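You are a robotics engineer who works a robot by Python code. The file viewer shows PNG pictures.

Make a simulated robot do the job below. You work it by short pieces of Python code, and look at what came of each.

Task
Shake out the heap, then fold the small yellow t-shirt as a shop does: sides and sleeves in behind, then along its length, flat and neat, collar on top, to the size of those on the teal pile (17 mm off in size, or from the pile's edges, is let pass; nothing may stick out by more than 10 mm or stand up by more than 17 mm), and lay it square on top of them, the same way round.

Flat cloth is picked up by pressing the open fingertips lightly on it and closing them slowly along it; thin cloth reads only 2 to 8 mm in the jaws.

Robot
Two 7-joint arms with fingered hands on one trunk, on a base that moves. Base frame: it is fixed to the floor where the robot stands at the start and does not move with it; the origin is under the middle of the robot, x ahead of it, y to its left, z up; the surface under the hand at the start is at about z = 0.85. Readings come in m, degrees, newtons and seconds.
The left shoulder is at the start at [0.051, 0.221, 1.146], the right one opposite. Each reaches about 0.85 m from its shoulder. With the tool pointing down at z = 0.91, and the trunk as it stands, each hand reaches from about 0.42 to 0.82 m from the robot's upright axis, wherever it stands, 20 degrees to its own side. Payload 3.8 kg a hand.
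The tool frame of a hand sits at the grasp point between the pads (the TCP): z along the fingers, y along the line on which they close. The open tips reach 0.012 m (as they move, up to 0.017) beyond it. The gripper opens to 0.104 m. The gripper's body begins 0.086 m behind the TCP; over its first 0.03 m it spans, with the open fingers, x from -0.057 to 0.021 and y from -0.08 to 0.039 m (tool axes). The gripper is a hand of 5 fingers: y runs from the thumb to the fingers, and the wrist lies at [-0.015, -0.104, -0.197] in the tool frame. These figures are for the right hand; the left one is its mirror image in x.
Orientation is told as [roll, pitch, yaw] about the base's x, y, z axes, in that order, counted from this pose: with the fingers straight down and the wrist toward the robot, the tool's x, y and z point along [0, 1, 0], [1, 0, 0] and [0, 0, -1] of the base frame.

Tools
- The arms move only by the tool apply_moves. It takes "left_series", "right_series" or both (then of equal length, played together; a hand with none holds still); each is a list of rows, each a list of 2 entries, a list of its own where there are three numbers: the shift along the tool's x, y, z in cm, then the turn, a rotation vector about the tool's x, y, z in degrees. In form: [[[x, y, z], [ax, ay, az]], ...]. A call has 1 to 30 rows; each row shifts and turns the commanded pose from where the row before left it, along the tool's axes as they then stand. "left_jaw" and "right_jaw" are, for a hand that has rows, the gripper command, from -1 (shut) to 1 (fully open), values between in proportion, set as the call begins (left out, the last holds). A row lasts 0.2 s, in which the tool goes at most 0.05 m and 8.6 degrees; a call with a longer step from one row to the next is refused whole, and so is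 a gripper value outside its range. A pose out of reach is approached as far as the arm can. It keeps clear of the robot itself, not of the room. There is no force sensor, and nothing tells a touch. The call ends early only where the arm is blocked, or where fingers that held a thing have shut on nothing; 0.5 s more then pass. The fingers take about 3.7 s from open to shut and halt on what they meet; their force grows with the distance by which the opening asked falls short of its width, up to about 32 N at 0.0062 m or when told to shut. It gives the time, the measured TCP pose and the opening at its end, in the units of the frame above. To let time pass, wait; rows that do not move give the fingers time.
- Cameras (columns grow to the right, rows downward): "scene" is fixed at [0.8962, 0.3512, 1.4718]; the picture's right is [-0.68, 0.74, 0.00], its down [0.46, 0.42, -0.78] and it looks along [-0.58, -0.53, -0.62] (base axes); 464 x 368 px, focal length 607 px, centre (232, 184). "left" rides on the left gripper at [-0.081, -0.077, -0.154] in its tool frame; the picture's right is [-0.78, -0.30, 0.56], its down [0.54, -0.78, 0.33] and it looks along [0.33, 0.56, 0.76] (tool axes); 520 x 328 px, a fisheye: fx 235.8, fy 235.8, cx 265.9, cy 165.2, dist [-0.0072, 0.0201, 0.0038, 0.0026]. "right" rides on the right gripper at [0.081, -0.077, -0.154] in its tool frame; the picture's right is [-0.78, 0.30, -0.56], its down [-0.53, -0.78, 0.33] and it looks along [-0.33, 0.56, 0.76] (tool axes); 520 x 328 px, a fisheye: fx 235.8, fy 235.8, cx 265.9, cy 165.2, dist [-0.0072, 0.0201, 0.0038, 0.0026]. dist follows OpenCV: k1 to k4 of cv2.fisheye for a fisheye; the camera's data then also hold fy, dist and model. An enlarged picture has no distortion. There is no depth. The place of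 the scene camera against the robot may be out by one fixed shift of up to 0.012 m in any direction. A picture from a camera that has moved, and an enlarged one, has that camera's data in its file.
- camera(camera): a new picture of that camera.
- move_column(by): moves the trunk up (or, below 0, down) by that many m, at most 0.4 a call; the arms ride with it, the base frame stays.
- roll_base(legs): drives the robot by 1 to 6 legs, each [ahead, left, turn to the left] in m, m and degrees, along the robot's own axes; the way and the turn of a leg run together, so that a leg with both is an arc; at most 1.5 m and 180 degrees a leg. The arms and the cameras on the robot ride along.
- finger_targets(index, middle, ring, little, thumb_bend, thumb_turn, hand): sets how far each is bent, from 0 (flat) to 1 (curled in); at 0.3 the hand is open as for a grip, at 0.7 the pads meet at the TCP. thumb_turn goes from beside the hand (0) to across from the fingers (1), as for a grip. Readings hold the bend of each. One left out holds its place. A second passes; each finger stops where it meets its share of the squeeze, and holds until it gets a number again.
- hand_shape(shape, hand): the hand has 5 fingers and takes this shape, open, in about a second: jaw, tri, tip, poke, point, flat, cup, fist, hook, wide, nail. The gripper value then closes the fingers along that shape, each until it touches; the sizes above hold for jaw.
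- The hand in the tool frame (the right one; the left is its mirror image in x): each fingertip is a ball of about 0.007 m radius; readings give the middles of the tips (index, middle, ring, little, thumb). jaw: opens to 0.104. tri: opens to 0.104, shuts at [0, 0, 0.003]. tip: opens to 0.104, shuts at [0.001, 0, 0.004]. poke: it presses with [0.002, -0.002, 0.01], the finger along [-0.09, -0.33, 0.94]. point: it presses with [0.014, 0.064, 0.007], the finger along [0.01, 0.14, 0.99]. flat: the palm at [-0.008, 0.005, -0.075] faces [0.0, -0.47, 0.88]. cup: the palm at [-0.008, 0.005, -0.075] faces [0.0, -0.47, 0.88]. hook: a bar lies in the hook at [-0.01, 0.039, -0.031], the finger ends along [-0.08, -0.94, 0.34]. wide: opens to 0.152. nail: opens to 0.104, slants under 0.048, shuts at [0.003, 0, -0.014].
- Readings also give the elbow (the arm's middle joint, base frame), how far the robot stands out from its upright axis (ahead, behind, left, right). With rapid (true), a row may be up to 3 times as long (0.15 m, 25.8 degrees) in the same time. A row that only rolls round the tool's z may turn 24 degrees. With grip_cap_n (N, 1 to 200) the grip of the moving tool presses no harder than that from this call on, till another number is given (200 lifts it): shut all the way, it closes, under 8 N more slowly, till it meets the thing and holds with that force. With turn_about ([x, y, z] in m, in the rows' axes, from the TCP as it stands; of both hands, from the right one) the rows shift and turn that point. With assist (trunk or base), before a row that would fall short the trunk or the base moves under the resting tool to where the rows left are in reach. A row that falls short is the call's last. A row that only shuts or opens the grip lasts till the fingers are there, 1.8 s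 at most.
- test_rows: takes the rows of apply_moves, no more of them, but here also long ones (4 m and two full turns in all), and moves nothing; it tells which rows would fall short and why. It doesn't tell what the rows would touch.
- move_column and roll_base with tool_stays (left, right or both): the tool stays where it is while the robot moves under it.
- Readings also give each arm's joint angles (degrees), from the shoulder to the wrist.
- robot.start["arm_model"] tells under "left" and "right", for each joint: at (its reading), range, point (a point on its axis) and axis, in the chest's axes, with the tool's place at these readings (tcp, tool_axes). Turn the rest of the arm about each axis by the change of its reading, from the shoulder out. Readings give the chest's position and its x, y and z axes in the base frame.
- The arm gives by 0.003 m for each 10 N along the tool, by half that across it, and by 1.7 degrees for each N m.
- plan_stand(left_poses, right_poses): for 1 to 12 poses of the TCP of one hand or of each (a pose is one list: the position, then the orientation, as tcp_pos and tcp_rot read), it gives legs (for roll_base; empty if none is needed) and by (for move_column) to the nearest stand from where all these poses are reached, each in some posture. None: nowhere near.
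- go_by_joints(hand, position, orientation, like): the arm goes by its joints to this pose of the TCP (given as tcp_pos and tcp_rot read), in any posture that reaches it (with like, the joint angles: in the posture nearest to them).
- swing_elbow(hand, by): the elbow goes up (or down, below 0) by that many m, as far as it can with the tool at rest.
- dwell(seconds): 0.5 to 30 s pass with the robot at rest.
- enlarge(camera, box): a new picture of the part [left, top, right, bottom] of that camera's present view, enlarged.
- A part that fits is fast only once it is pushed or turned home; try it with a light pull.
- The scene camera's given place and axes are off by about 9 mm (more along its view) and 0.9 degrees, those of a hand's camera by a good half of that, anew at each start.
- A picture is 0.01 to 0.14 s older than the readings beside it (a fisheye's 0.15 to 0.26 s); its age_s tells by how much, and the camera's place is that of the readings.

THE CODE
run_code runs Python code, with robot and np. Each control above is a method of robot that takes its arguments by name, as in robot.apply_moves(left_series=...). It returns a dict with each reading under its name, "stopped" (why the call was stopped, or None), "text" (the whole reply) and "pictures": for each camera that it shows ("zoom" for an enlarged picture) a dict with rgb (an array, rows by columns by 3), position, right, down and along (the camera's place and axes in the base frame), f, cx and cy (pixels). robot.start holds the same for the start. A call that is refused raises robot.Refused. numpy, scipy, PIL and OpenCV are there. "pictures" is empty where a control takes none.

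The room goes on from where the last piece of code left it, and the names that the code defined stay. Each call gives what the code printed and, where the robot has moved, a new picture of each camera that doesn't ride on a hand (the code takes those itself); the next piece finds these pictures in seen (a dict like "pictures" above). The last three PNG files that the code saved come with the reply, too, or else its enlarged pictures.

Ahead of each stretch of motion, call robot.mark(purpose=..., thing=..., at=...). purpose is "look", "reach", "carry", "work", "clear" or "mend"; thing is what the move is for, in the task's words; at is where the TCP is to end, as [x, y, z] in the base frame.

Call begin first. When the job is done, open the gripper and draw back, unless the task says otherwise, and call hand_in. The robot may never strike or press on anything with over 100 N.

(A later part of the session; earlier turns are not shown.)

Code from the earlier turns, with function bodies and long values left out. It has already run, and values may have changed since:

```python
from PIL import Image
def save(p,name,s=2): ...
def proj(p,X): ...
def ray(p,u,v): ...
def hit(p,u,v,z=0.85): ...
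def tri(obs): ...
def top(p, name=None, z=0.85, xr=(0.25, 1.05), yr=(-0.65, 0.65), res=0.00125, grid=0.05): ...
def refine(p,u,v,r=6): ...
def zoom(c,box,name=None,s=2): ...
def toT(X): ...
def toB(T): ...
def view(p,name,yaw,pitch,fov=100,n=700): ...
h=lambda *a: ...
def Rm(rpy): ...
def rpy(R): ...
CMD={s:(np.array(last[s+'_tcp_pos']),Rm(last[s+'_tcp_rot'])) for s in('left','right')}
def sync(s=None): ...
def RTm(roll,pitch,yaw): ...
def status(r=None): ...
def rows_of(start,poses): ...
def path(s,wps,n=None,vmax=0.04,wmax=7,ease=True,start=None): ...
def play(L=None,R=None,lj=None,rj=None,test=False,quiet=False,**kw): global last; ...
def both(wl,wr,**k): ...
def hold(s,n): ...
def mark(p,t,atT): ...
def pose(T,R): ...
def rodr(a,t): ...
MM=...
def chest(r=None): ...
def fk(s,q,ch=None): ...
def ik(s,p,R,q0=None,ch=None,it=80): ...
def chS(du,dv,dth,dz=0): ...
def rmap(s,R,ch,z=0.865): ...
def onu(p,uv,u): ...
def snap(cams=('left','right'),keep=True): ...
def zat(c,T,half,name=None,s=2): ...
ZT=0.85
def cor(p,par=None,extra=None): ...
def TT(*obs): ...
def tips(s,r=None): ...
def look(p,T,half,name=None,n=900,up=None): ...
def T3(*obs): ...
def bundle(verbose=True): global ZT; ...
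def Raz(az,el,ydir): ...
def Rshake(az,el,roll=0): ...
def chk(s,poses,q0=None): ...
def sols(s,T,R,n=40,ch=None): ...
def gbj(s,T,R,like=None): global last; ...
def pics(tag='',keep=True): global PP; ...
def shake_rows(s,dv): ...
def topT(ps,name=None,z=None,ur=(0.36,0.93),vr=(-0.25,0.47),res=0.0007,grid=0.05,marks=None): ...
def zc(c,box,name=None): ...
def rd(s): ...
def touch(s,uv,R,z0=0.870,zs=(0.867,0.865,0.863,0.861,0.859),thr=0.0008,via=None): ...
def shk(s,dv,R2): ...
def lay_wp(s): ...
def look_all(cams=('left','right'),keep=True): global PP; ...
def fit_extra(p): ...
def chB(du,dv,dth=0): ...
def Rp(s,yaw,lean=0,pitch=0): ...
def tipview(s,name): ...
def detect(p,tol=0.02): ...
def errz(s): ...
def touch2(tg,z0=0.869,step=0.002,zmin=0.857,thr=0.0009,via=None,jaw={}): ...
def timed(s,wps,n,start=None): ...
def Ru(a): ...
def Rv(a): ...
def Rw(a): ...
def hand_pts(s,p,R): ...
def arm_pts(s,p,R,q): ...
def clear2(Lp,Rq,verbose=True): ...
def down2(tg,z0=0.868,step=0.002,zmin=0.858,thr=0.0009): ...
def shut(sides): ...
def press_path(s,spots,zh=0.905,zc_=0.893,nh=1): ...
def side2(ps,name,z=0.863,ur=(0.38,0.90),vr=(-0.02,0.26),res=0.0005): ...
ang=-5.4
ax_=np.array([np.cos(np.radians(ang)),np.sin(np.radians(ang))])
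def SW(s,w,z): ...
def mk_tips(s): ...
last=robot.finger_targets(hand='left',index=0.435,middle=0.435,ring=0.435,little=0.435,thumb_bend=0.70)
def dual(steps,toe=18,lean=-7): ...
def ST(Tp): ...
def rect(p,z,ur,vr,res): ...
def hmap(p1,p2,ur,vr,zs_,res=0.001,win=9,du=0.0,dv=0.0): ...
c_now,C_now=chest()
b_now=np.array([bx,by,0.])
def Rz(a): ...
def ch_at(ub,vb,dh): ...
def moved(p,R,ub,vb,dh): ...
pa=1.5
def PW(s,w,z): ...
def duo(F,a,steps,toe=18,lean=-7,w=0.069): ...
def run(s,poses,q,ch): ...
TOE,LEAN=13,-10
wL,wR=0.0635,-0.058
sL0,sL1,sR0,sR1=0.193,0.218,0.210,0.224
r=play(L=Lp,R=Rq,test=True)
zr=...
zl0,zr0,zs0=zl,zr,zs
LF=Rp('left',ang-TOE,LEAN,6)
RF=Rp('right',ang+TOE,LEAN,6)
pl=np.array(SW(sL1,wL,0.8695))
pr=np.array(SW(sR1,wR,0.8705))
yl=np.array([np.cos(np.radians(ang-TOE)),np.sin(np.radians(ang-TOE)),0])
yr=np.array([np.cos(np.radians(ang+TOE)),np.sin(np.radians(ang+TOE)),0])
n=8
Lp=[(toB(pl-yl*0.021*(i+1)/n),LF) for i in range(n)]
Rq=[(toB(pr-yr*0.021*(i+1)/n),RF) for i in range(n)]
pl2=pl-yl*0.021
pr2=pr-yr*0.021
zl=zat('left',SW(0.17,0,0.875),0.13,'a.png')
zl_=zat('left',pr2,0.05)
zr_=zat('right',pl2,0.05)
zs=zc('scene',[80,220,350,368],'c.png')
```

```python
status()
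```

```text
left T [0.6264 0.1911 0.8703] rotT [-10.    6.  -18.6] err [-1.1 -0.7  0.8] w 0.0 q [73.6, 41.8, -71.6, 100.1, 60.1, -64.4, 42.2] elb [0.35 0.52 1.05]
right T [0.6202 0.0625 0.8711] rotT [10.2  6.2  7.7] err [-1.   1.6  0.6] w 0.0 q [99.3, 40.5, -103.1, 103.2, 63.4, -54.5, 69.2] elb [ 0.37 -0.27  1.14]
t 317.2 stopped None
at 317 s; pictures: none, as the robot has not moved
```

```python
P=snap(('left','right','scene'),keep=False)
save(P['scene'],'a.png'); save(P['left'],'b.png'); save(P['right'],'c.png')
print(rd('left'),rd('right'))
```

```text
z 0.8695 err [-1.1 -0.7  0.8] rot [0.  0.  0.2] tipsz [4.7 4.6 0.5 4.1] tipsy [  5.8   3.2   0.1 -12.1] z 0.8705 err [-1.   1.6  0.6] rot [ 0.2  0.2 -0.1] tipsz [5.7 4.1 0.8 4.2] tipsy [  6.3   5.8  -0.1 -10.8]
at 317 s; pictures: a.png, b.png, c.png
```

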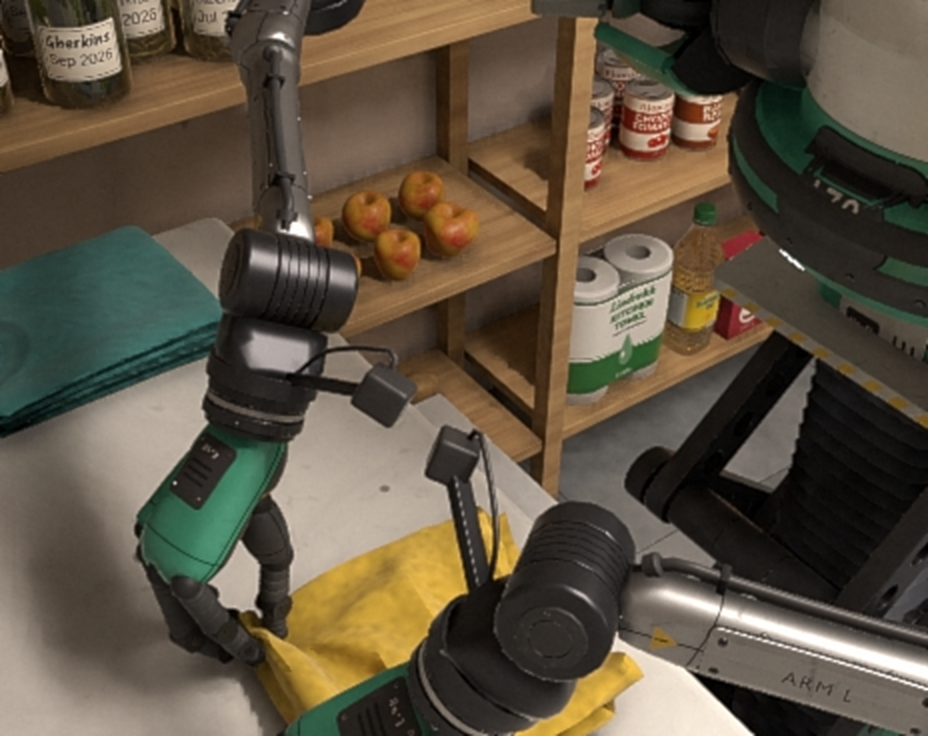

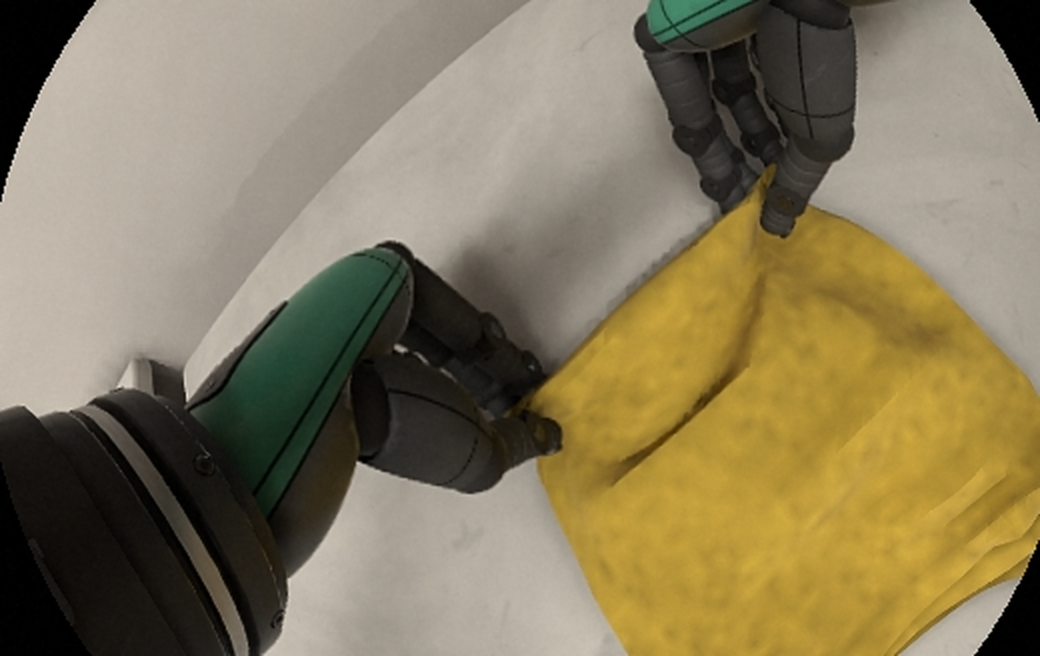

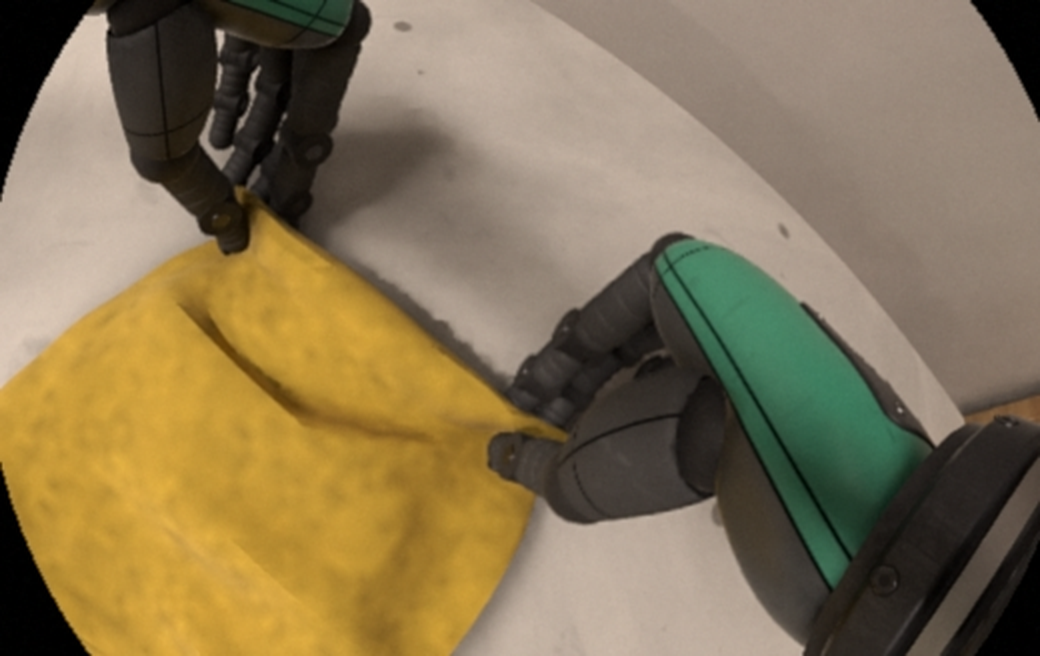

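```python
pL0=toT(CMD['left'][0]); pR0=toT(CMD['right'][0]); print(pL0,pR0)
def up_(dz,du,pt):
    return ([pL0[0]+du*ax_[0],pL0[1]+du*ax_[1],pL0[2]+dz],Rp('left',ang-13,-10,pt)),([pR0[0]+du*ax_[0],pR0[1]+du*ax_[1],pL0[2]+dz],Rp('right',ang+13,-10,pt))
a1,b1=up_(0.055,-0.008,-2)
Lp,Rq=both([a1],[b1],vmax=0.016)
clear2(Lp,Rq)
mark('carry','the folded yellow t-shirt, to the teal pile',[0.5,-0.3,0.915])
play(Lp,Rq)
P=snap(('left','right','scene'),keep=False)
save(P['scene'],'a.png'); save(P['left'],'b.png'); save(P['right'],'c.png')
print(rd('left'),rd('right'))
```

```text
[0.62758199 0.1918312  0.8695    ] [0.62123207 0.06089976 0.8705    ]
min gap (np.float64(0.008), 11, 11, 0, np.float64(0.0), np.float64(0.0), np.float64(-0.27)) worst ik 0.0 0.0 r elbow min v -0.29 q [ 75.  47. -69. 110.  57. -64.  47.] [ 103.   45. -101.  113.   56.  -57.   75.]
left T [0.6187 0.192  0.9248] rotT [-10.   -1.9 -18.4] err [-0.9 -0.6  0.3] w 0.0 q [75.7, 47.4, -69.4, 110.1, 57.2, -63.4, 47.2] elb [0.34 0.54 1.07]
right T [0.6127 0.0632 0.9233] rotT [ 9.8 -1.7  7.6] err [-0.5  1.5 -1.2] w 0.0 q [104.2, 45.0, -102.1, 112.8, 56.6, -56.8, 75.7] elb [ 0.36 -0.29  1.16]
t 318.9 stopped None
z 0.9245 err [-0.9 -0.6  0.3] rot [ 0.1  0.  -0. ] tipsz [5.2 4.6 0.5 3.5] tipsy [  6.    3.2   0.1 -10.5] z 0.9245 err [-0.5  1.5 -1.2] rot [ 0.3 -0.2  0.1] tipsz [5.3 5.4 0.8 4.2] tipsy [  7.7   6.8  -0.1 -10.8]
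at 319 s; pictures: scene, a.png, b.png, c.png
```

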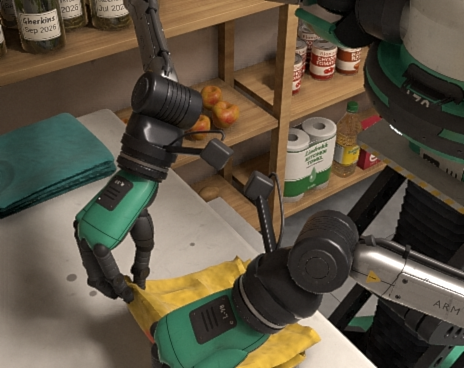

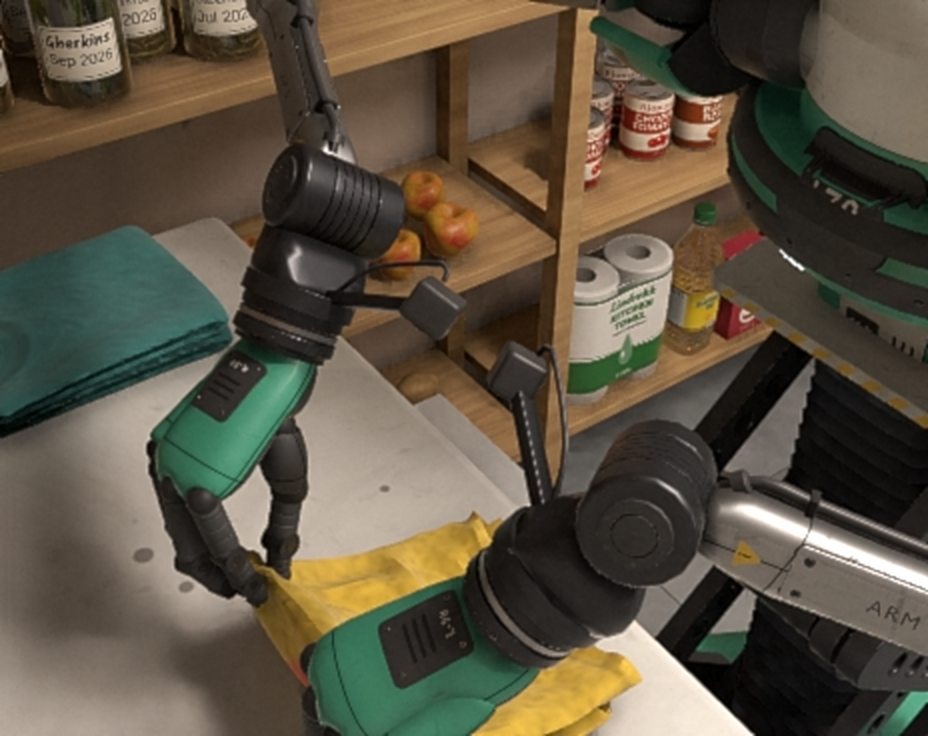

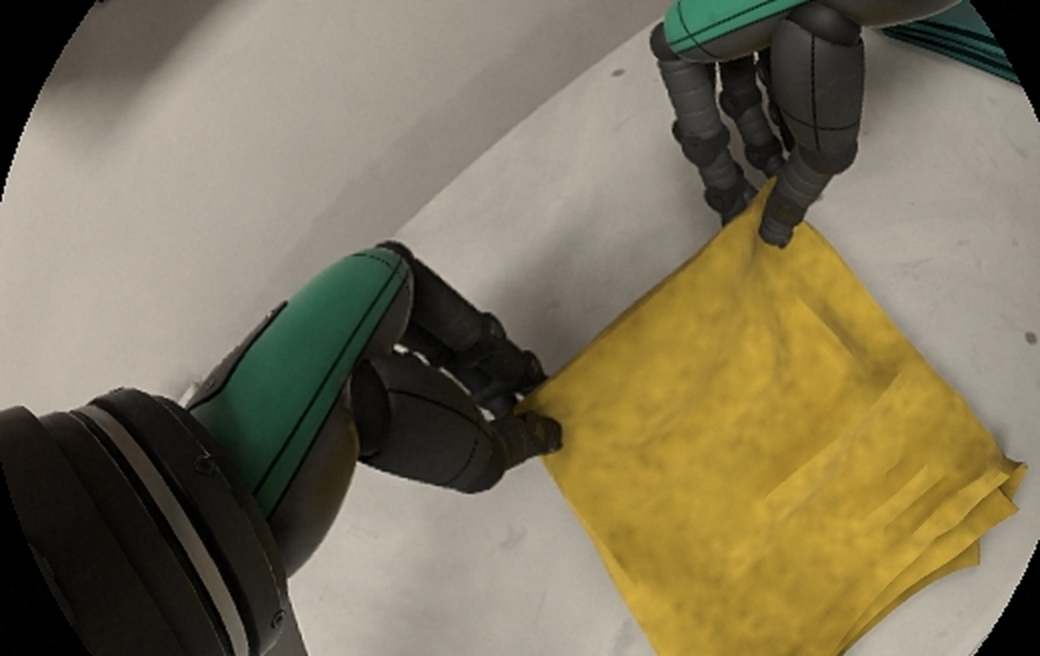

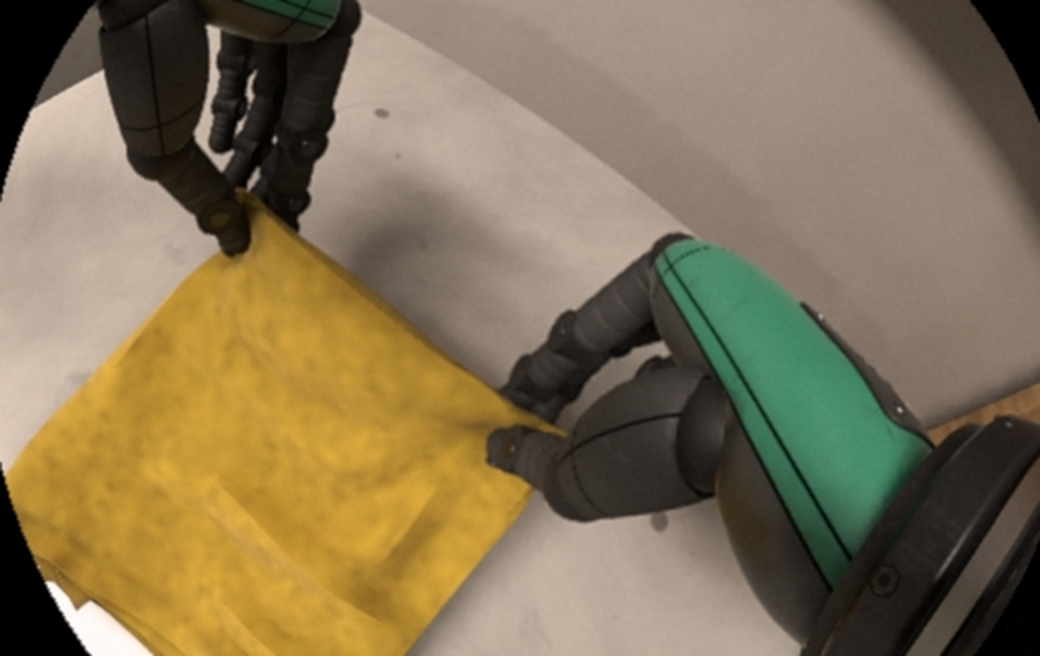

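```python
status()
a2,b2=up_(0.15,-0.035,-14); a3,b3=up_(0.255,-0.05,-25)
Lp,Rq=both([a2,a3],[b2,b3],vmax=0.022)
print(len(Lp)); o=clear2(Lp,Rq); print([x[0] for x in o])
r=play(Lp,Rq,test=True)
```

```text
left T [0.6187 0.192  0.9248] rotT [-10.   -1.9 -18.4] err [-0.9 -0.6  0.3] w 0.0 q [75.7, 47.4, -69.4, 110.1, 57.2, -63.4, 47.2] elb [0.34 0.54 1.07]
right T [0.6127 0.0632 0.9233] rotT [ 9.8 -1.7  7.6] err [-0.5  1.5 -1.2] w 0.0 q [104.2, 45.0, -102.1, 112.8, 56.6, -56.8, 75.7] elb [ 0.36 -0.29  1.16]
t 318.9 stopped None
13
min gap (np.float64(0.018), 11, 11, 0, np.float64(0.0), np.float64(0.0), np.float64(-0.29)) worst ik 0.0 0.0 r elbow min v -0.32 q [ 86.  58. -56. 130.  57. -66.  56.] [120.  54. -90. 132.  53. -67.  82.]
[np.float64(0.018), np.float64(0.02), np.float64(0.023), np.float64(0.026), np.float64(0.029), np.float64(0.031), np.float64(0.034), np.float64(0.036), np.float64(0.038), np.float64(0.04), np.float64(0.042), np.float64(0.043), np.float64(0.044)]
every row is in reach
left fingertips at the last pose, as now bent (base frame): [[0.605, 0.077, 1.124], [0.613, 0.093, 1.119], [0.618, 0.11, 1.119], [0.624, 0.126, 1.129], [0.594, 0.09, 1.117]]
right fingertips at the last pose, as now bent (base frame): [[0.582, -0.033, 1.123], [0.582, -0.046, 1.121], [0.575, -0.066, 1.119], [0.571, -0.084, 1.13], [0.565, -0.036, 1.116]]
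at 320 s; pictures: scene
```

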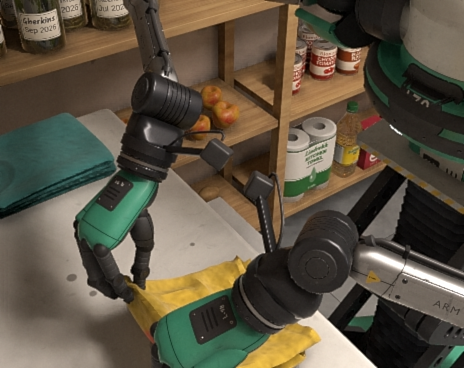

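```python
mark('carry','the folded yellow t-shirt, to the teal pile',[0.5,-0.3,0.915])
play(Lp,Rq)
P=snap(('left','right','scene'),keep=False); PH=P
save(P['scene'],'a.png'); save(P['left'],'b.png'); save(P['right'],'c.png')
print(rd('left'),rd('right'))
```

```text
left T [0.5765 0.1966 1.1245] rotT [-10.4 -25.2 -18.3] err [-1.3  0.1  0. ] w 0.0 q [84.8, 58.2, -54.8, 130.4, 57.1, -65.7, 55.8] elb [0.3  0.58 1.12]
right T [0.5714 0.0671 1.1239] rotT [ 10.2 -24.8   7.7] err [-0.   1.5 -0.6] w 0.0 q [119.2, 54.1, -89.5, 131.8, 53.2, -67.5, 82.0] elb [ 0.31 -0.32  1.22]
t 322.7 stopped None
z 1.1245 err [-1.3  0.1  0. ] rot [-0.2 -0.4 -0.1] tipsz [6.6 6.1 0.5 2.4] tipsy [  6.9   2.9   0.1 -10. ] z 1.1245 err [-0.   1.5 -0.6] rot [ 0.2  0.2 -0.1] tipsz [5.3 5.4 0.8 3.2] tipsy [ 7.2  6.8 -0.1 -9.7]
at 323 s; pictures: scene, a.png, b.png, c.png
```

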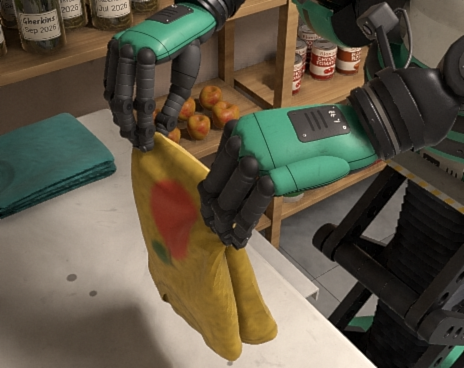

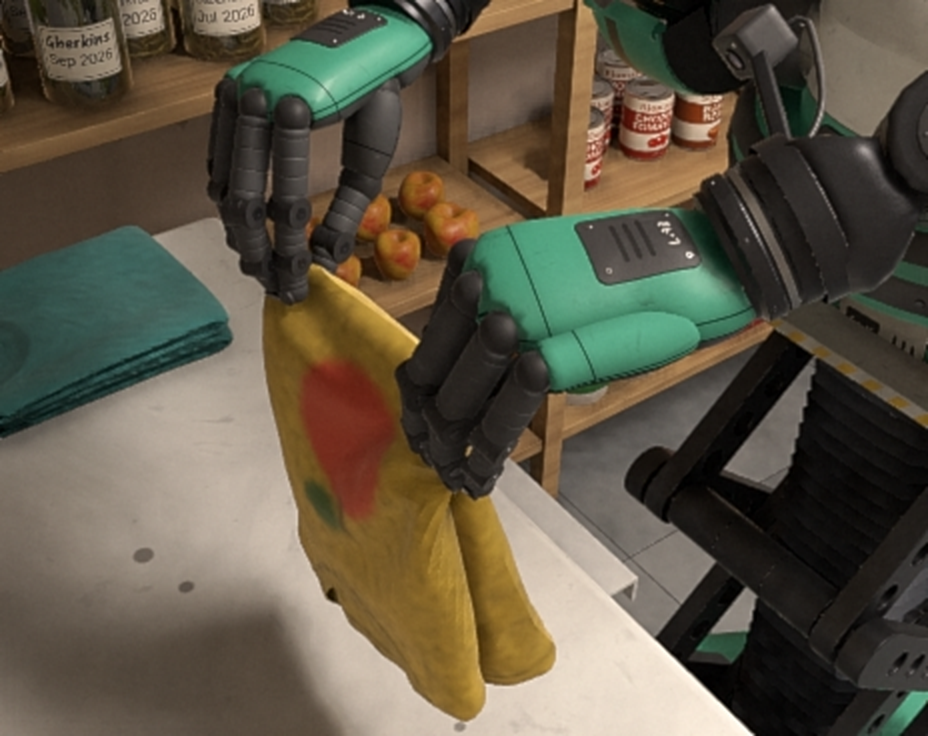

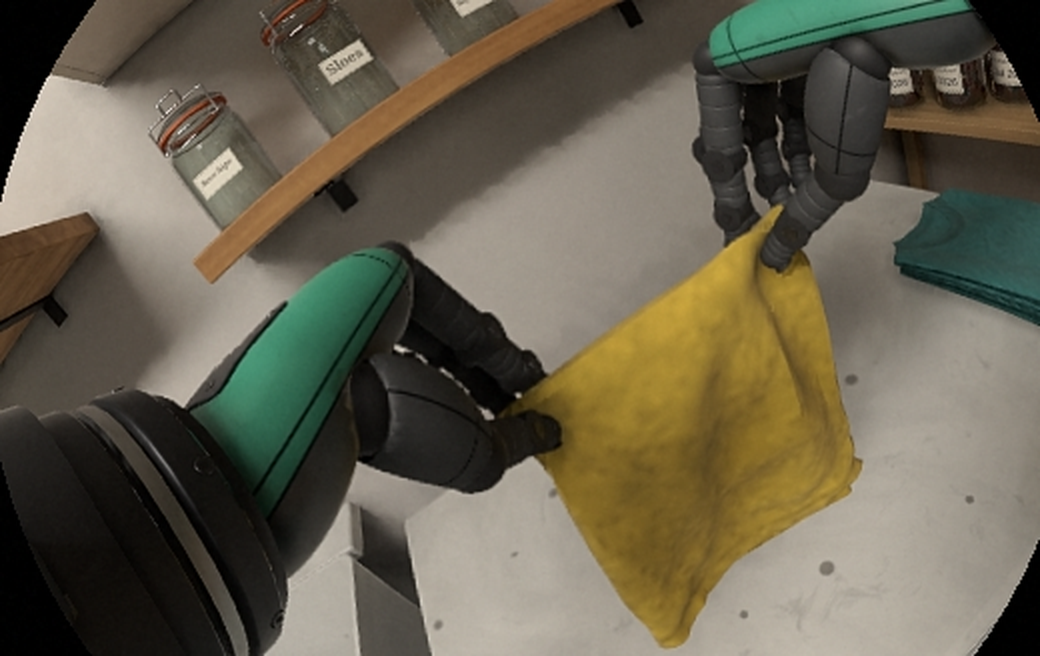

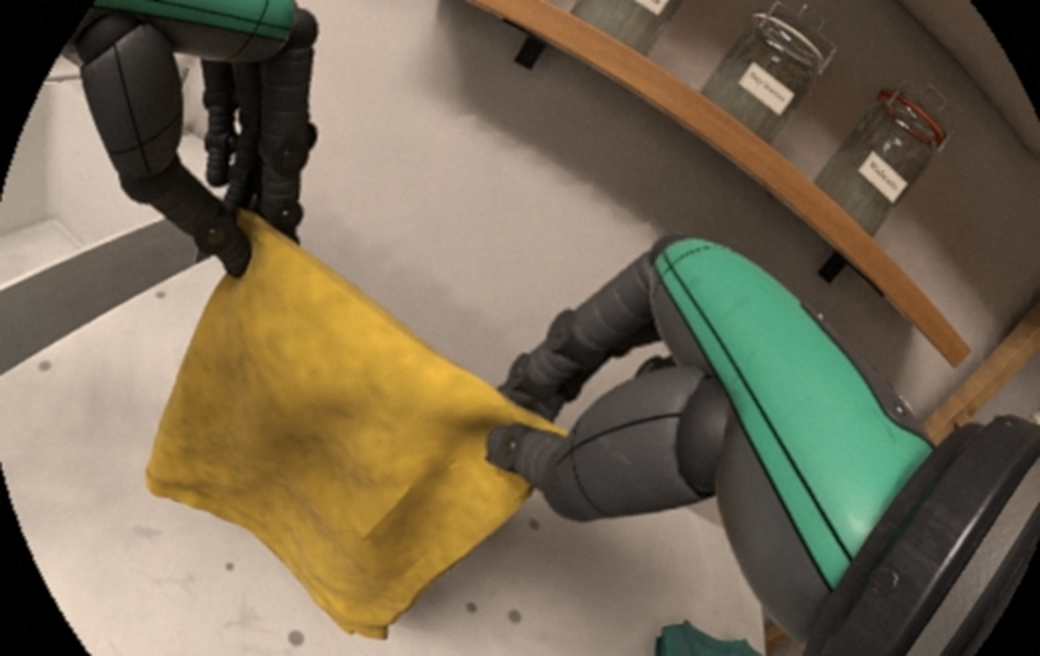

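```python
l,r_,sc=PH['left'],PH['right'],PH['scene']
print('hem L',TT((l,672,645),(r_,151,486)),TT((l,672,645),(r_,151,486),(sc,552,665)))
print('hem R',TT((l,850,492),(r_,357,632)),TT((l,861,466),(r_,386,637)))
print('hem mid',TT((l,735,565),(r_,250,530)))
z1=zc('scene',[130,240,290,368],'a.png')
z2=zat('left',[0.54,0.13,0.92],0.14,'b.png')
z3=zat('right',[0.54,0.13,0.92],0.14,'c.png')
for z in (0.89,0.9,0.91,0.92,0.93):
    print(z,np.round(toT(hit(cor(sc),*h(465,718),z)),3),np.round(toT(hit(cor(sc),*h(330,600),z)),3),np.round(toT(hit(cor(sc),*h(300,545),z)),3))
```

```text
hem L (array([0.5238, 0.2218, 0.9582]), [0.0006, 0.0006]) (array([0.5266, 0.2248, 0.9491]), [0.0021, 0.0013, 0.0013])
hem R (array([0.5291, 0.071 , 0.9362]), [0.0012, 0.0012]) (array([0.5328, 0.0546, 0.9446]), [0.0011, 0.0011])
hem mid (array([0.5478, 0.1606, 0.9413]), [0.0011, 0.0011])
0.89 [0.557 0.193 0.89 ] [0.573 0.076 0.89 ] [0.564 0.026 0.89 ]
0.9 [0.561 0.198 0.9  ] [0.577 0.084 0.9  ] [0.568 0.035 0.9  ]
0.91 [0.565 0.204 0.91 ] [0.581 0.091 0.91 ] [0.573 0.043 0.91 ]
0.92 [0.57  0.209 0.92 ] [0.585 0.099 0.92 ] [0.577 0.052 0.92 ]
0.93 [0.574 0.215 0.93 ] [0.589 0.106 0.93 ] [0.581 0.06  0.93 ]
at 324 s; pictures: a.png, b.png, c.png
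```

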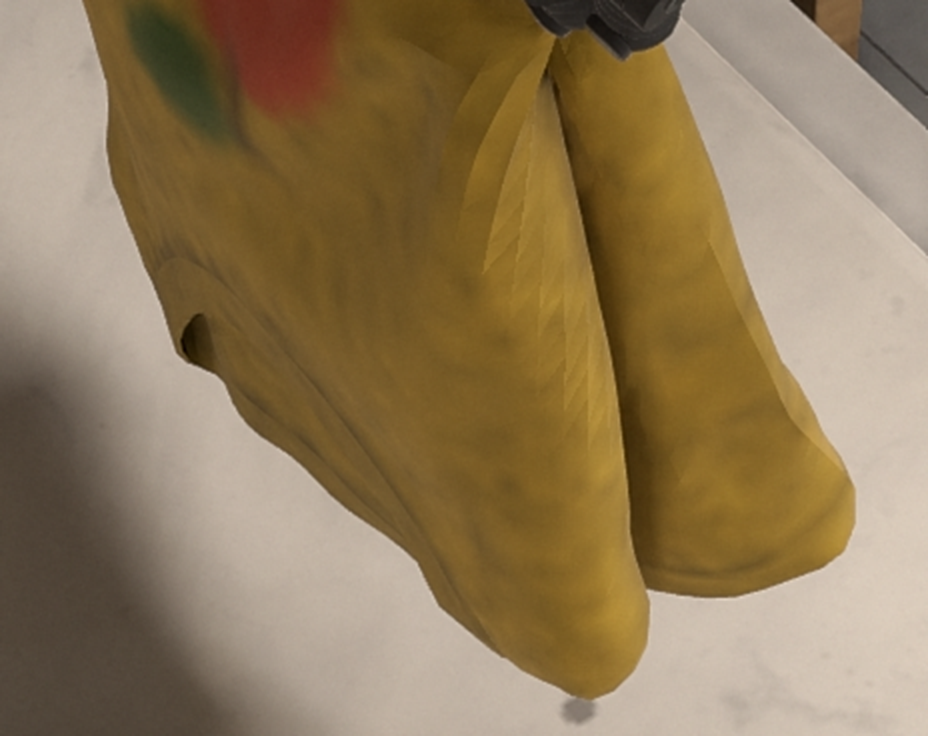

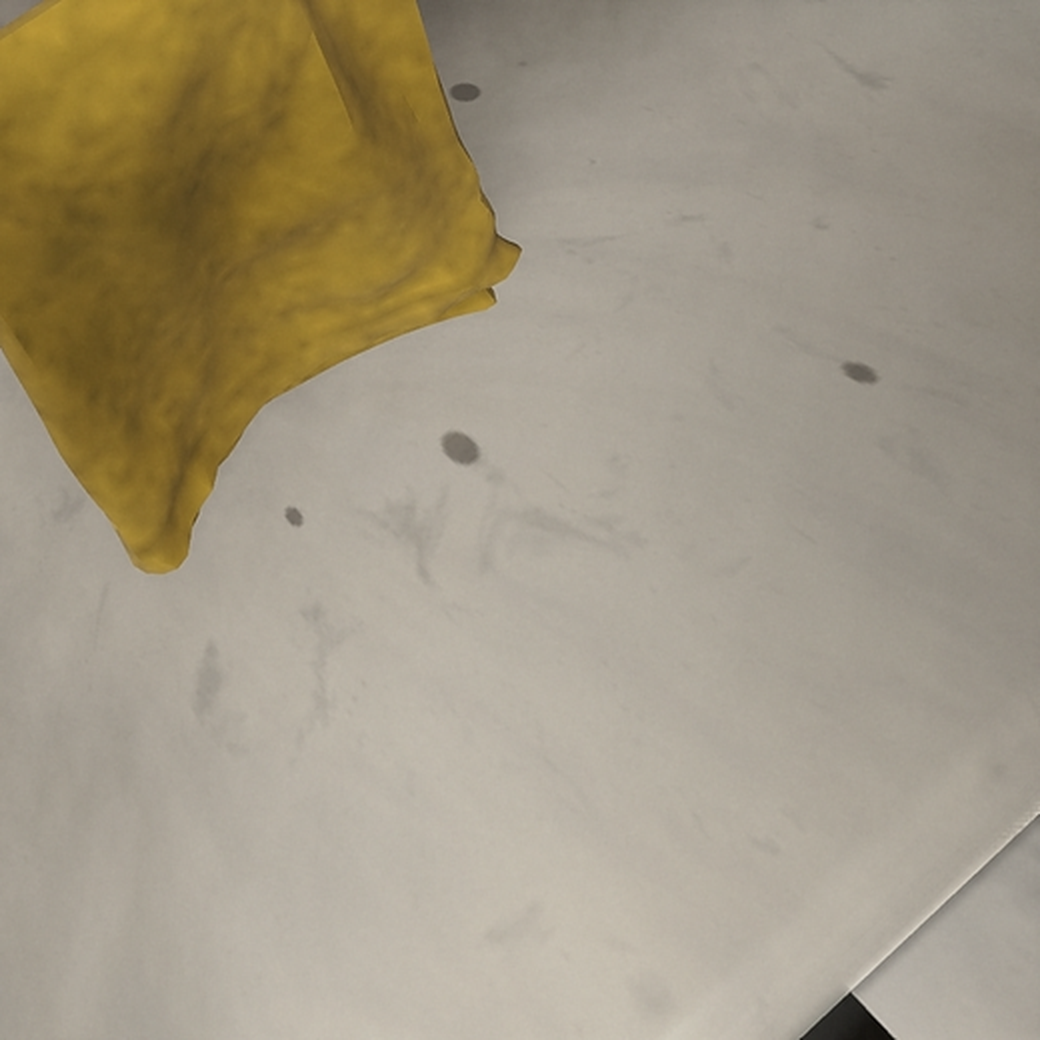

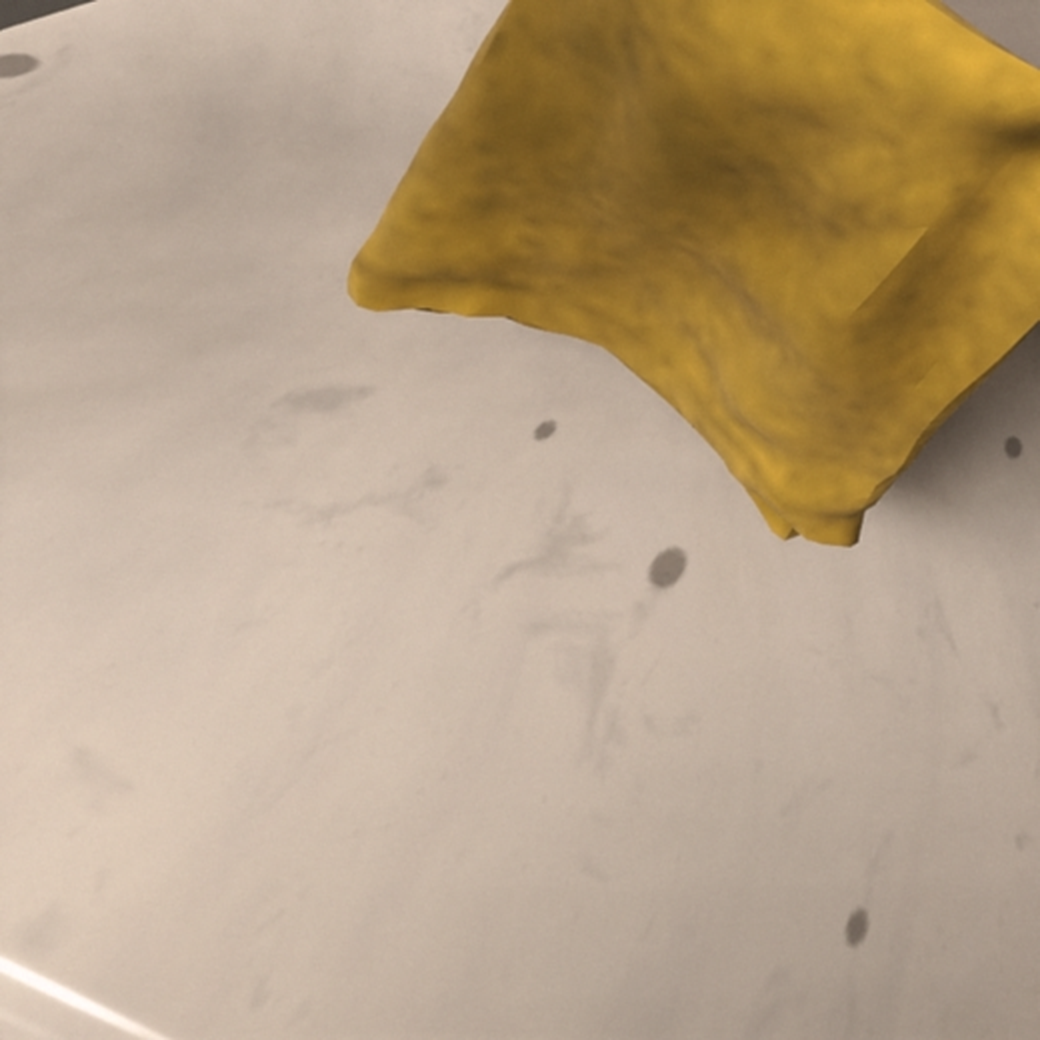

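```python
print(np.round(toT(b_now),4), np.round(toT(c_now),4))
print({k:last[k] for k in last if 'chest' in k or 'robot' in k})
```

```text
[0.0817 0.1205 0.    ] [0.0909 0.1206 1.1519]
{'robot x, y, heading': [0.1025, 0.1034, -10.7], 'chest position': [0.1121, 0.1019, 1.1514], 'chest axes': [[0.9728, -0.1832, -0.1419], [0.185, 0.9827, 0.0], [0.1395, -0.0262, 0.9899]]}
at 324 s; pictures: none, as the robot has not moved
```

```python
lay2=[(0.255,1.10,-27),(0.245,1.068,-28),(0.20,1.06,-28),(0.14,1.048,-28),(0.09,1.015,-28),(0.055,0.975,-28),(0.032,0.935,-28),(0.022,0.912,-25)]
def trial(ub,vb,dh,steps,verbose=True):
    ch=ch_at(ub,vb,dh); wl,wr=duo(PW,pa,steps,13,-10,0.066); res=[]
    for s,w in(('left',wl),('right',wr)):
        st=moved(*CMD[s],ub,vb,dh)
        mid=((toT(st[0])+np.array(w[0][0]))/2); mid[2]=1.125
        P_=path(s,[(mid,None)]+w,start=st,vmax=0.02)
        q=np.array(last[s+'_joint angles'],float); worst=0; Q=[];E=[]
        for p,R in P_:
            q,e=ik(s,p,R,q,ch); worst=max(worst,e); Q.append(q); E.append(toT(fk(s,q,ch)[2][3]))
        Q=np.array(Q);E=np.array(E); rg=MM[s]['rg']
        marg=np.minimum(Q-rg[:,0],rg[:,1]-Q).min(0)
        res.append((s,round(worst,4),np.round(marg).tolist(),np.round(E.min(0),3).tolist()))
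    print(ub,vb,dh); [print('   ',x) for x in res]
for a in [(0.04,0.05,-18),(0.06,0.05,-18),(0.06,0.04,-22),(0.07,0.05,-14),(0.05,0.03,-24)]:
    trial(*a,lay2)
print([ (k,last[k]) for k in last if 'stand' in k or 'out' in k])
```

```text
0.04 0.05 -18
    ('left', np.float64(0.0002), [74.0, 26.0, 59.0, 15.0, 107.0, 25.0, 75.0], [0.396, 0.144, 1.037])
    ('right', np.float64(0.0025), [51.0, 37.0, 54.0, 9.0, 39.0, 48.0, 90.0], [0.021, -0.466, 1.107])
0.06 0.05 -18
    ('left', np.float64(0.0002), [75.0, 28.0, 58.0, 15.0, 107.0, 22.0, 74.0], [0.416, 0.152, 1.036])
    ('right', np.float64(0.0002), [51.0, 51.0, 54.0, 13.0, 35.0, 48.0, 90.0], [0.023, -0.467, 1.116])
0.06 0.04 -22
    ('left', np.float64(0.0002), [77.0, 35.0, 60.0, 15.0, 107.0, 19.0, 73.0], [0.44, 0.156, 1.031])
    ('right', np.float64(0.0002), [51.0, 40.0, 54.0, 13.0, 43.0, 48.0, 90.0], [0.021, -0.474, 1.102])
0.07 0.05 -14
    ('left', np.float64(0.0002), [74.0, 22.0, 56.0, 15.0, 107.0, 23.0, 73.0], [0.4, 0.151, 1.04])
    ('right', np.float64(0.0002), [51.0, 59.0, 54.0, 13.0, 27.0, 48.0, 90.0], [0.028, -0.469, 1.134])
0.05 0.03 -24
    ('left', np.float64(0.0002), [77.0, 40.0, 61.0, 15.0, 107.0, 19.0, 74.0], [0.441, 0.156, 1.028])
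    ('right', np.float64(0.0055), [51.0, 29.0, 55.0, 9.0, 45.0, 48.0, 90.0], [0.019, -0.48, 1.092])
[("left joints allow a turn about the tool's z of", [210.0, -120.0]), ("right joints allow a turn about the tool's z of", [100.0, -230.0]), ('stands out', [0.53, 0.39, 0.53, 0.5])]
at 324 s; pictures: none, as the robot has not moved
```

```python
for a in [(0.05,0.05,-14),(0.055,0.05,-12),(0.06,0.05,-10),(0.05,0.04,-15),(0.07,0.045,-7),(0.08,0.05,0)]:
    trial(*a,lay2)
print(MM['left']['rg'],MM['right']['rg'])
print(robot.start['text'][:2500])
```

```text
0.05 0.05 -14
    ('left', np.float64(0.0002), [73.0, 20.0, 58.0, 15.0, 107.0, 26.0, 75.0], [0.38, 0.142, 1.04])
    ('right', np.float64(0.0002), [51.0, 58.0, 54.0, 13.0, 30.0, 48.0, 90.0], [0.026, -0.469, 1.127])
0.055 0.05 -12
    ('left', np.float64(0.0002), [73.0, 17.0, 57.0, 15.0, 107.0, 26.0, 75.0], [0.371, 0.14, 1.042])
    ('right', np.float64(0.0002), [51.0, 58.0, 54.0, 13.0, 26.0, 48.0, 90.0], [0.028, -0.47, 1.136])
0.06 0.05 -10
    ('left', np.float64(0.0002), [72.0, 14.0, 56.0, 15.0, 107.0, 27.0, 74.0], [0.362, 0.138, 1.045])
    ('right', np.float64(0.0002), [51.0, 54.0, 54.0, 13.0, 22.0, 48.0, 90.0], [0.03, -0.47, 1.141])
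0.05 0.04 -15
    ('left', np.float64(0.0002), [74.0, 24.0, 58.0, 15.0, 107.0, 25.0, 75.0], [0.386, 0.145, 1.037])
    ('right', np.float64(0.0002), [51.0, 56.0, 54.0, 13.0, 35.0, 48.0, 90.0], [0.025, -0.479, 1.124])
0.07 0.045 -7
    ('left', np.float64(0.0002), [72.0, 12.0, 54.0, 15.0, 107.0, 27.0, 74.0], [0.351, 0.139, 1.047])
    ('right', np.float64(0.0001), [51.0, 47.0, 47.0, 12.0, 23.0, 48.0, 90.0], [0.03, -0.474, 1.145])
0.08 0.05 0
    ('left', np.float64(0.0078), [61.0, 3.0, 42.0, 14.0, 107.0, 34.0, 61.0], [0.307, 0.143, 1.121])
    ('right', np.float64(0.0002), [51.0, 31.0, 35.0, 12.0, 30.0, 48.0, 90.0], [0.025, -0.465, 1.123])
[[ -66.  170.]
 [ -23.  147.]
 [-147.  147.]
 [   2.  144.]
 [-164.  164.]
 [-115.  115.]
 [-172.  172.]] [[ -66.  170.]
 [ -23.  147.]
 [-147.  147.]
 [   2.  144.]
 [-164.  164.]
 [-115.  115.]
 [-172.  172.]]
t: 0.0
left_tcp_pos: [0.5353, 0.2357, 1.0908]
left_tcp_rot: [-0.1, 0.2, -0.4]
left_grip_width: 0.1036
left_shape: jaw
left_bend: [0.3, 0.3, 0.3, 0.3, 0.3, 0.97]
left_fingertips: [[-0.006, 0.0584, 0.0035], [0.0108, 0.0589, 0.0044], [0.0281, 0.0601, 0.0], [0.0425, 0.0562, -0.0189], [0.0001, -0.0586, 0.0026]]
left_joint angles: [79.4, 53.6, -42.3, 109.4, 61.8, -97.6, 40.3]
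left_elbow: [0.2369, 0.4441, 1.1051]
right_tcp_pos: [0.5479, -0.1626, 1.112]
right_tcp_rot: [0.0, -0.1, 0.5]
right_grip_width: 0.1036
right_shape: jaw
right_bend: [0.3, 0.3, 0.3, 0.3, 0.3, 0.97]
right_fingertips: [[0.0057, 0.0578, 0.0026], [-0.0112, 0.0585, 0.0043], [-0.0281, 0.059, 0.0001], [-0.0431, 0.0579, -0.0191], [0.0002, -0.0587, 0.0016]]
right_joint angles: [86.7, 40.8, -47.6, 104.5, -122.6, 102.7, -134.0]
right_elbow: [0.285, -0.395, 1.118]
trunk travel left (down, up): [-0.224, 0.233]
robot x, y, heading: [0.0014, 0.0021, 0.0]
stands out: [0.62, 0.32, 0.52, 0.48]
chest position: [0.0115, -0.0002, 1.151]
chest axes: [[0.9898, 0.0, -0.1425], [0.0, 1.0, 0.0], [0.1425, 0.0, 0.9898]]
at 324 s; pictures: none, as the robot has not moved
```

```python
mark('carry','the folded yellow t-shirt, to the teal pile',[0.5,-0.3,0.915])
last=robot.roll_base(legs=[[-0.023,-0.074,-14]])
print(last['stopped'],last['robot x, y, heading'])
last=robot.dwell(seconds=0.5); sync(); status()
b_=last['robot x, y, heading']; print(np.round(toT([b_[0],b_[1],0]),4),b_[2]+10.6)
P=snap(('left','right','scene'),keep=False); PH2=P
save(P['scene'],'a.png'); save(P['left'],'b.png'); save(P['right'],'c.png')
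print(rd('left'),rd('right'))
```

```text
None [0.0544, 0.0386, -24.6]
left T [0.5492 0.0045 1.1245] rotT [-10.1 -25.1 -32.2] err [0. 0. 0.] w 0.0 q [85.0, 57.9, -54.9, 130.2, 57.1, -66.0, 55.7] elb [0.38 0.44 1.12]
right T [ 0.5128 -0.1194  1.1237] rotT [ 10.2 -24.8  -6.1] err [0. 0. 0.] w 0.0 q [119.1, 54.1, -89.5, 131.8, 53.2, -67.5, 82.0] elb [ 0.17 -0.43  1.22]
t 326.0 stopped None
[0.0465 0.0481 0.    ] -14.000000000000002
z 1.1245 err [0. 0. 0.] rot [0. 0. 0.] tipsz [6.6 6.1 0.5 2.9] tipsy [ 6.9  2.9  0.1 -9.7] z 1.1237 err [0. 0. 0.] rot [0. 0. 0.] tipsz [5.4 5.4 0.8 2.5] tipsy [ 7.2  6.8 -0.1 -9.8]
at 326 s; pictures: scene, a.png, b.png, c.png
```

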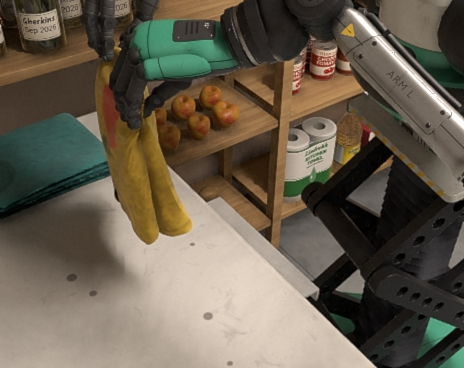

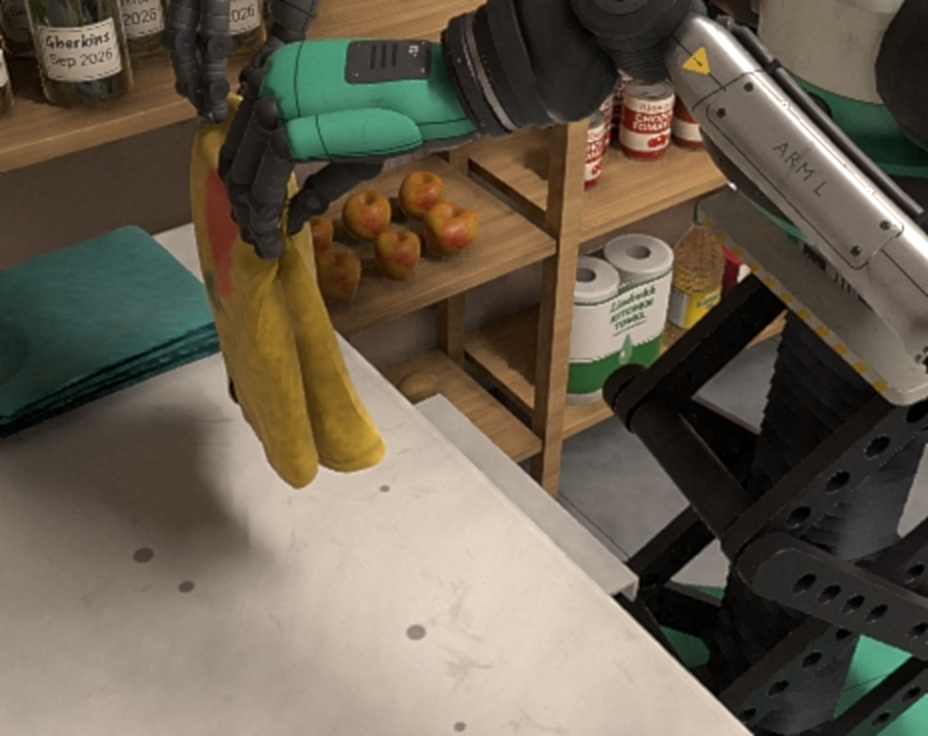

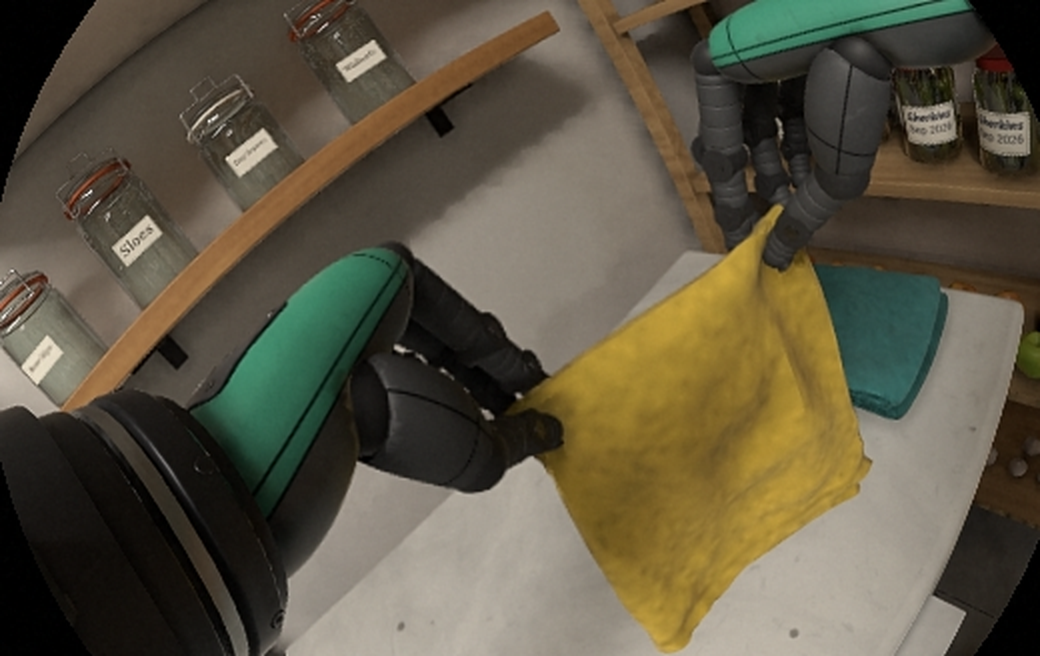

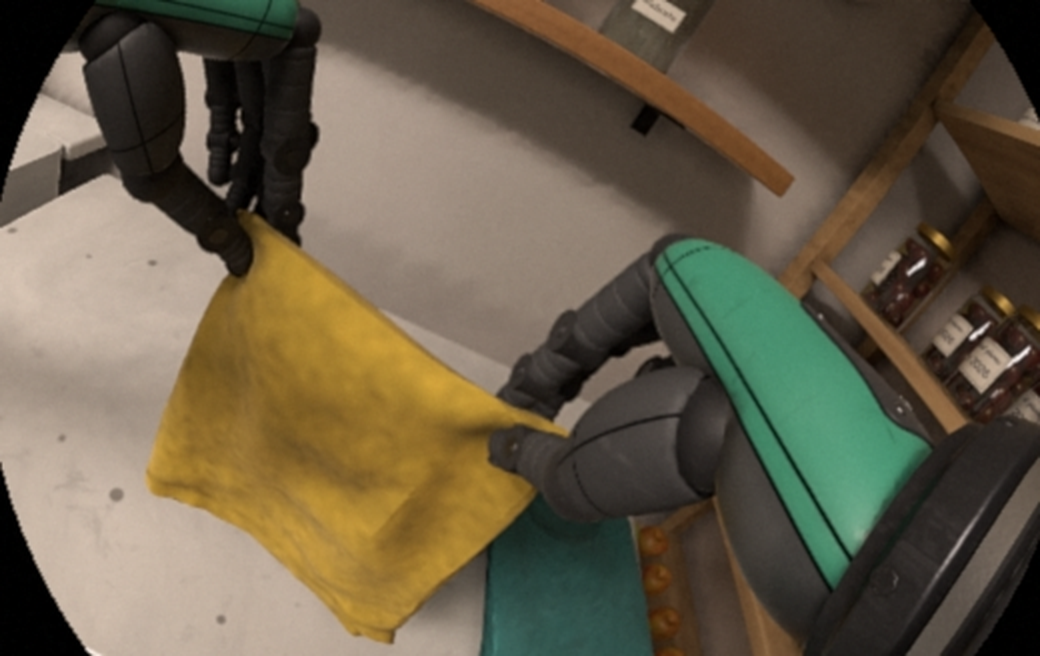

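```python
l,r_,sc=PH2['left'],PH2['right'],PH2['scene']
for p,u,v in((l,794,633),(l,401,626),(r_,116,494),(r_,62,438),(r_,221,619),(r_,153,263)):
    print(np.round(toT(hit(cor(p),*h(u,v),ZT)),4))
print('pile near-left top',np.round(toT(hit(cor(l),*h(897,402),0.884)),4),'near-right top',np.round(toT(hit(cor(l),*h(940,280),0.884)),4))
def pair(c,a,z,pt,w=0.0648,dl=0.0,toe=13,lean=-10):
    e=np.array([np.cos(np.radians(a)),np.sin(np.radians(a))]); f=np.array([-e[1],e[0]]); c=np.array(c)
    return ([*(c+w*f+dl*e/2),z],Rp('left',a-toe,lean,pt)),([*(c-w*f-dl*e/2),z],Rp('right',a+toe,lean,pt))
def pairs(L):
    X=[pair(*a) if not isinstance(a,dict) else pair(**a) for a in L]; return [x[0] for x in X],[x[1] for x in X]
pc=lambda s,w=0: PW(s,w,0)[:2]
wl,wr=pairs([((0.615,-0.185),-9,1.127,-26,0.0648,-0.003),(pc(0.235,0.02),0.5,1.122,-27),(pc(0.255),pa,1.10,-28)])
n=18; Lp=timed('left',wl,n); Rq=timed('right',wr,n)
Lp,Rq=both(wl,wr,vmax=0.022); print(len(Lp))
print(np.round([np.linalg.norm(a[0]-b[0]) for a,b in zip(Lp,Rq)],4))
o=clear2(Lp,Rq); r=play(Lp,Rq,test=True)
```

```text
[ 0.4689 -0.018   0.8531]
[0.7891 0.2458 0.8531]
[0.5265 0.1019 0.8531]
[0.5457 0.1733 0.8531]
[ 0.4709 -0.0169  0.8531]
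[0.7908 0.2443 0.8531]
pile near-left top [ 0.4829 -0.2239  0.884 ] near-right top [ 0.4849 -0.3915  0.884 ]
20
[0.1292 0.1293 0.1294 0.1295 0.1295 0.1296 0.1296 0.1296 0.1295 0.1294
 0.1292 0.1288 0.1285 0.1282 0.1281 0.1282 0.1286 0.1291 0.1294 0.1296]
min gap (np.float64(0.042), 11, 11, 12, np.float64(0.0), np.float64(0.0), np.float64(-0.44)) worst ik 0.0 0.0 r elbow min v -0.45 q [ 97.  -3. -72.  55.  26. -61.  67.] [100.  36. -76.  43. 120. -47. -35.]
every row is in reach
left fingertips at the last pose, as now bent (base frame): [[0.68, -0.373, 1.099], [0.685, -0.356, 1.095], [0.688, -0.338, 1.095], [0.692, -0.321, 1.105], [0.668, -0.362, 1.093]]
right fingertips at the last pose, as now bent (base frame): [[0.663, -0.483, 1.1], [0.665, -0.496, 1.098], [0.66, -0.516, 1.095], [0.658, -0.535, 1.106], [0.648, -0.489, 1.093]]
at 327 s; pictures: scene
```

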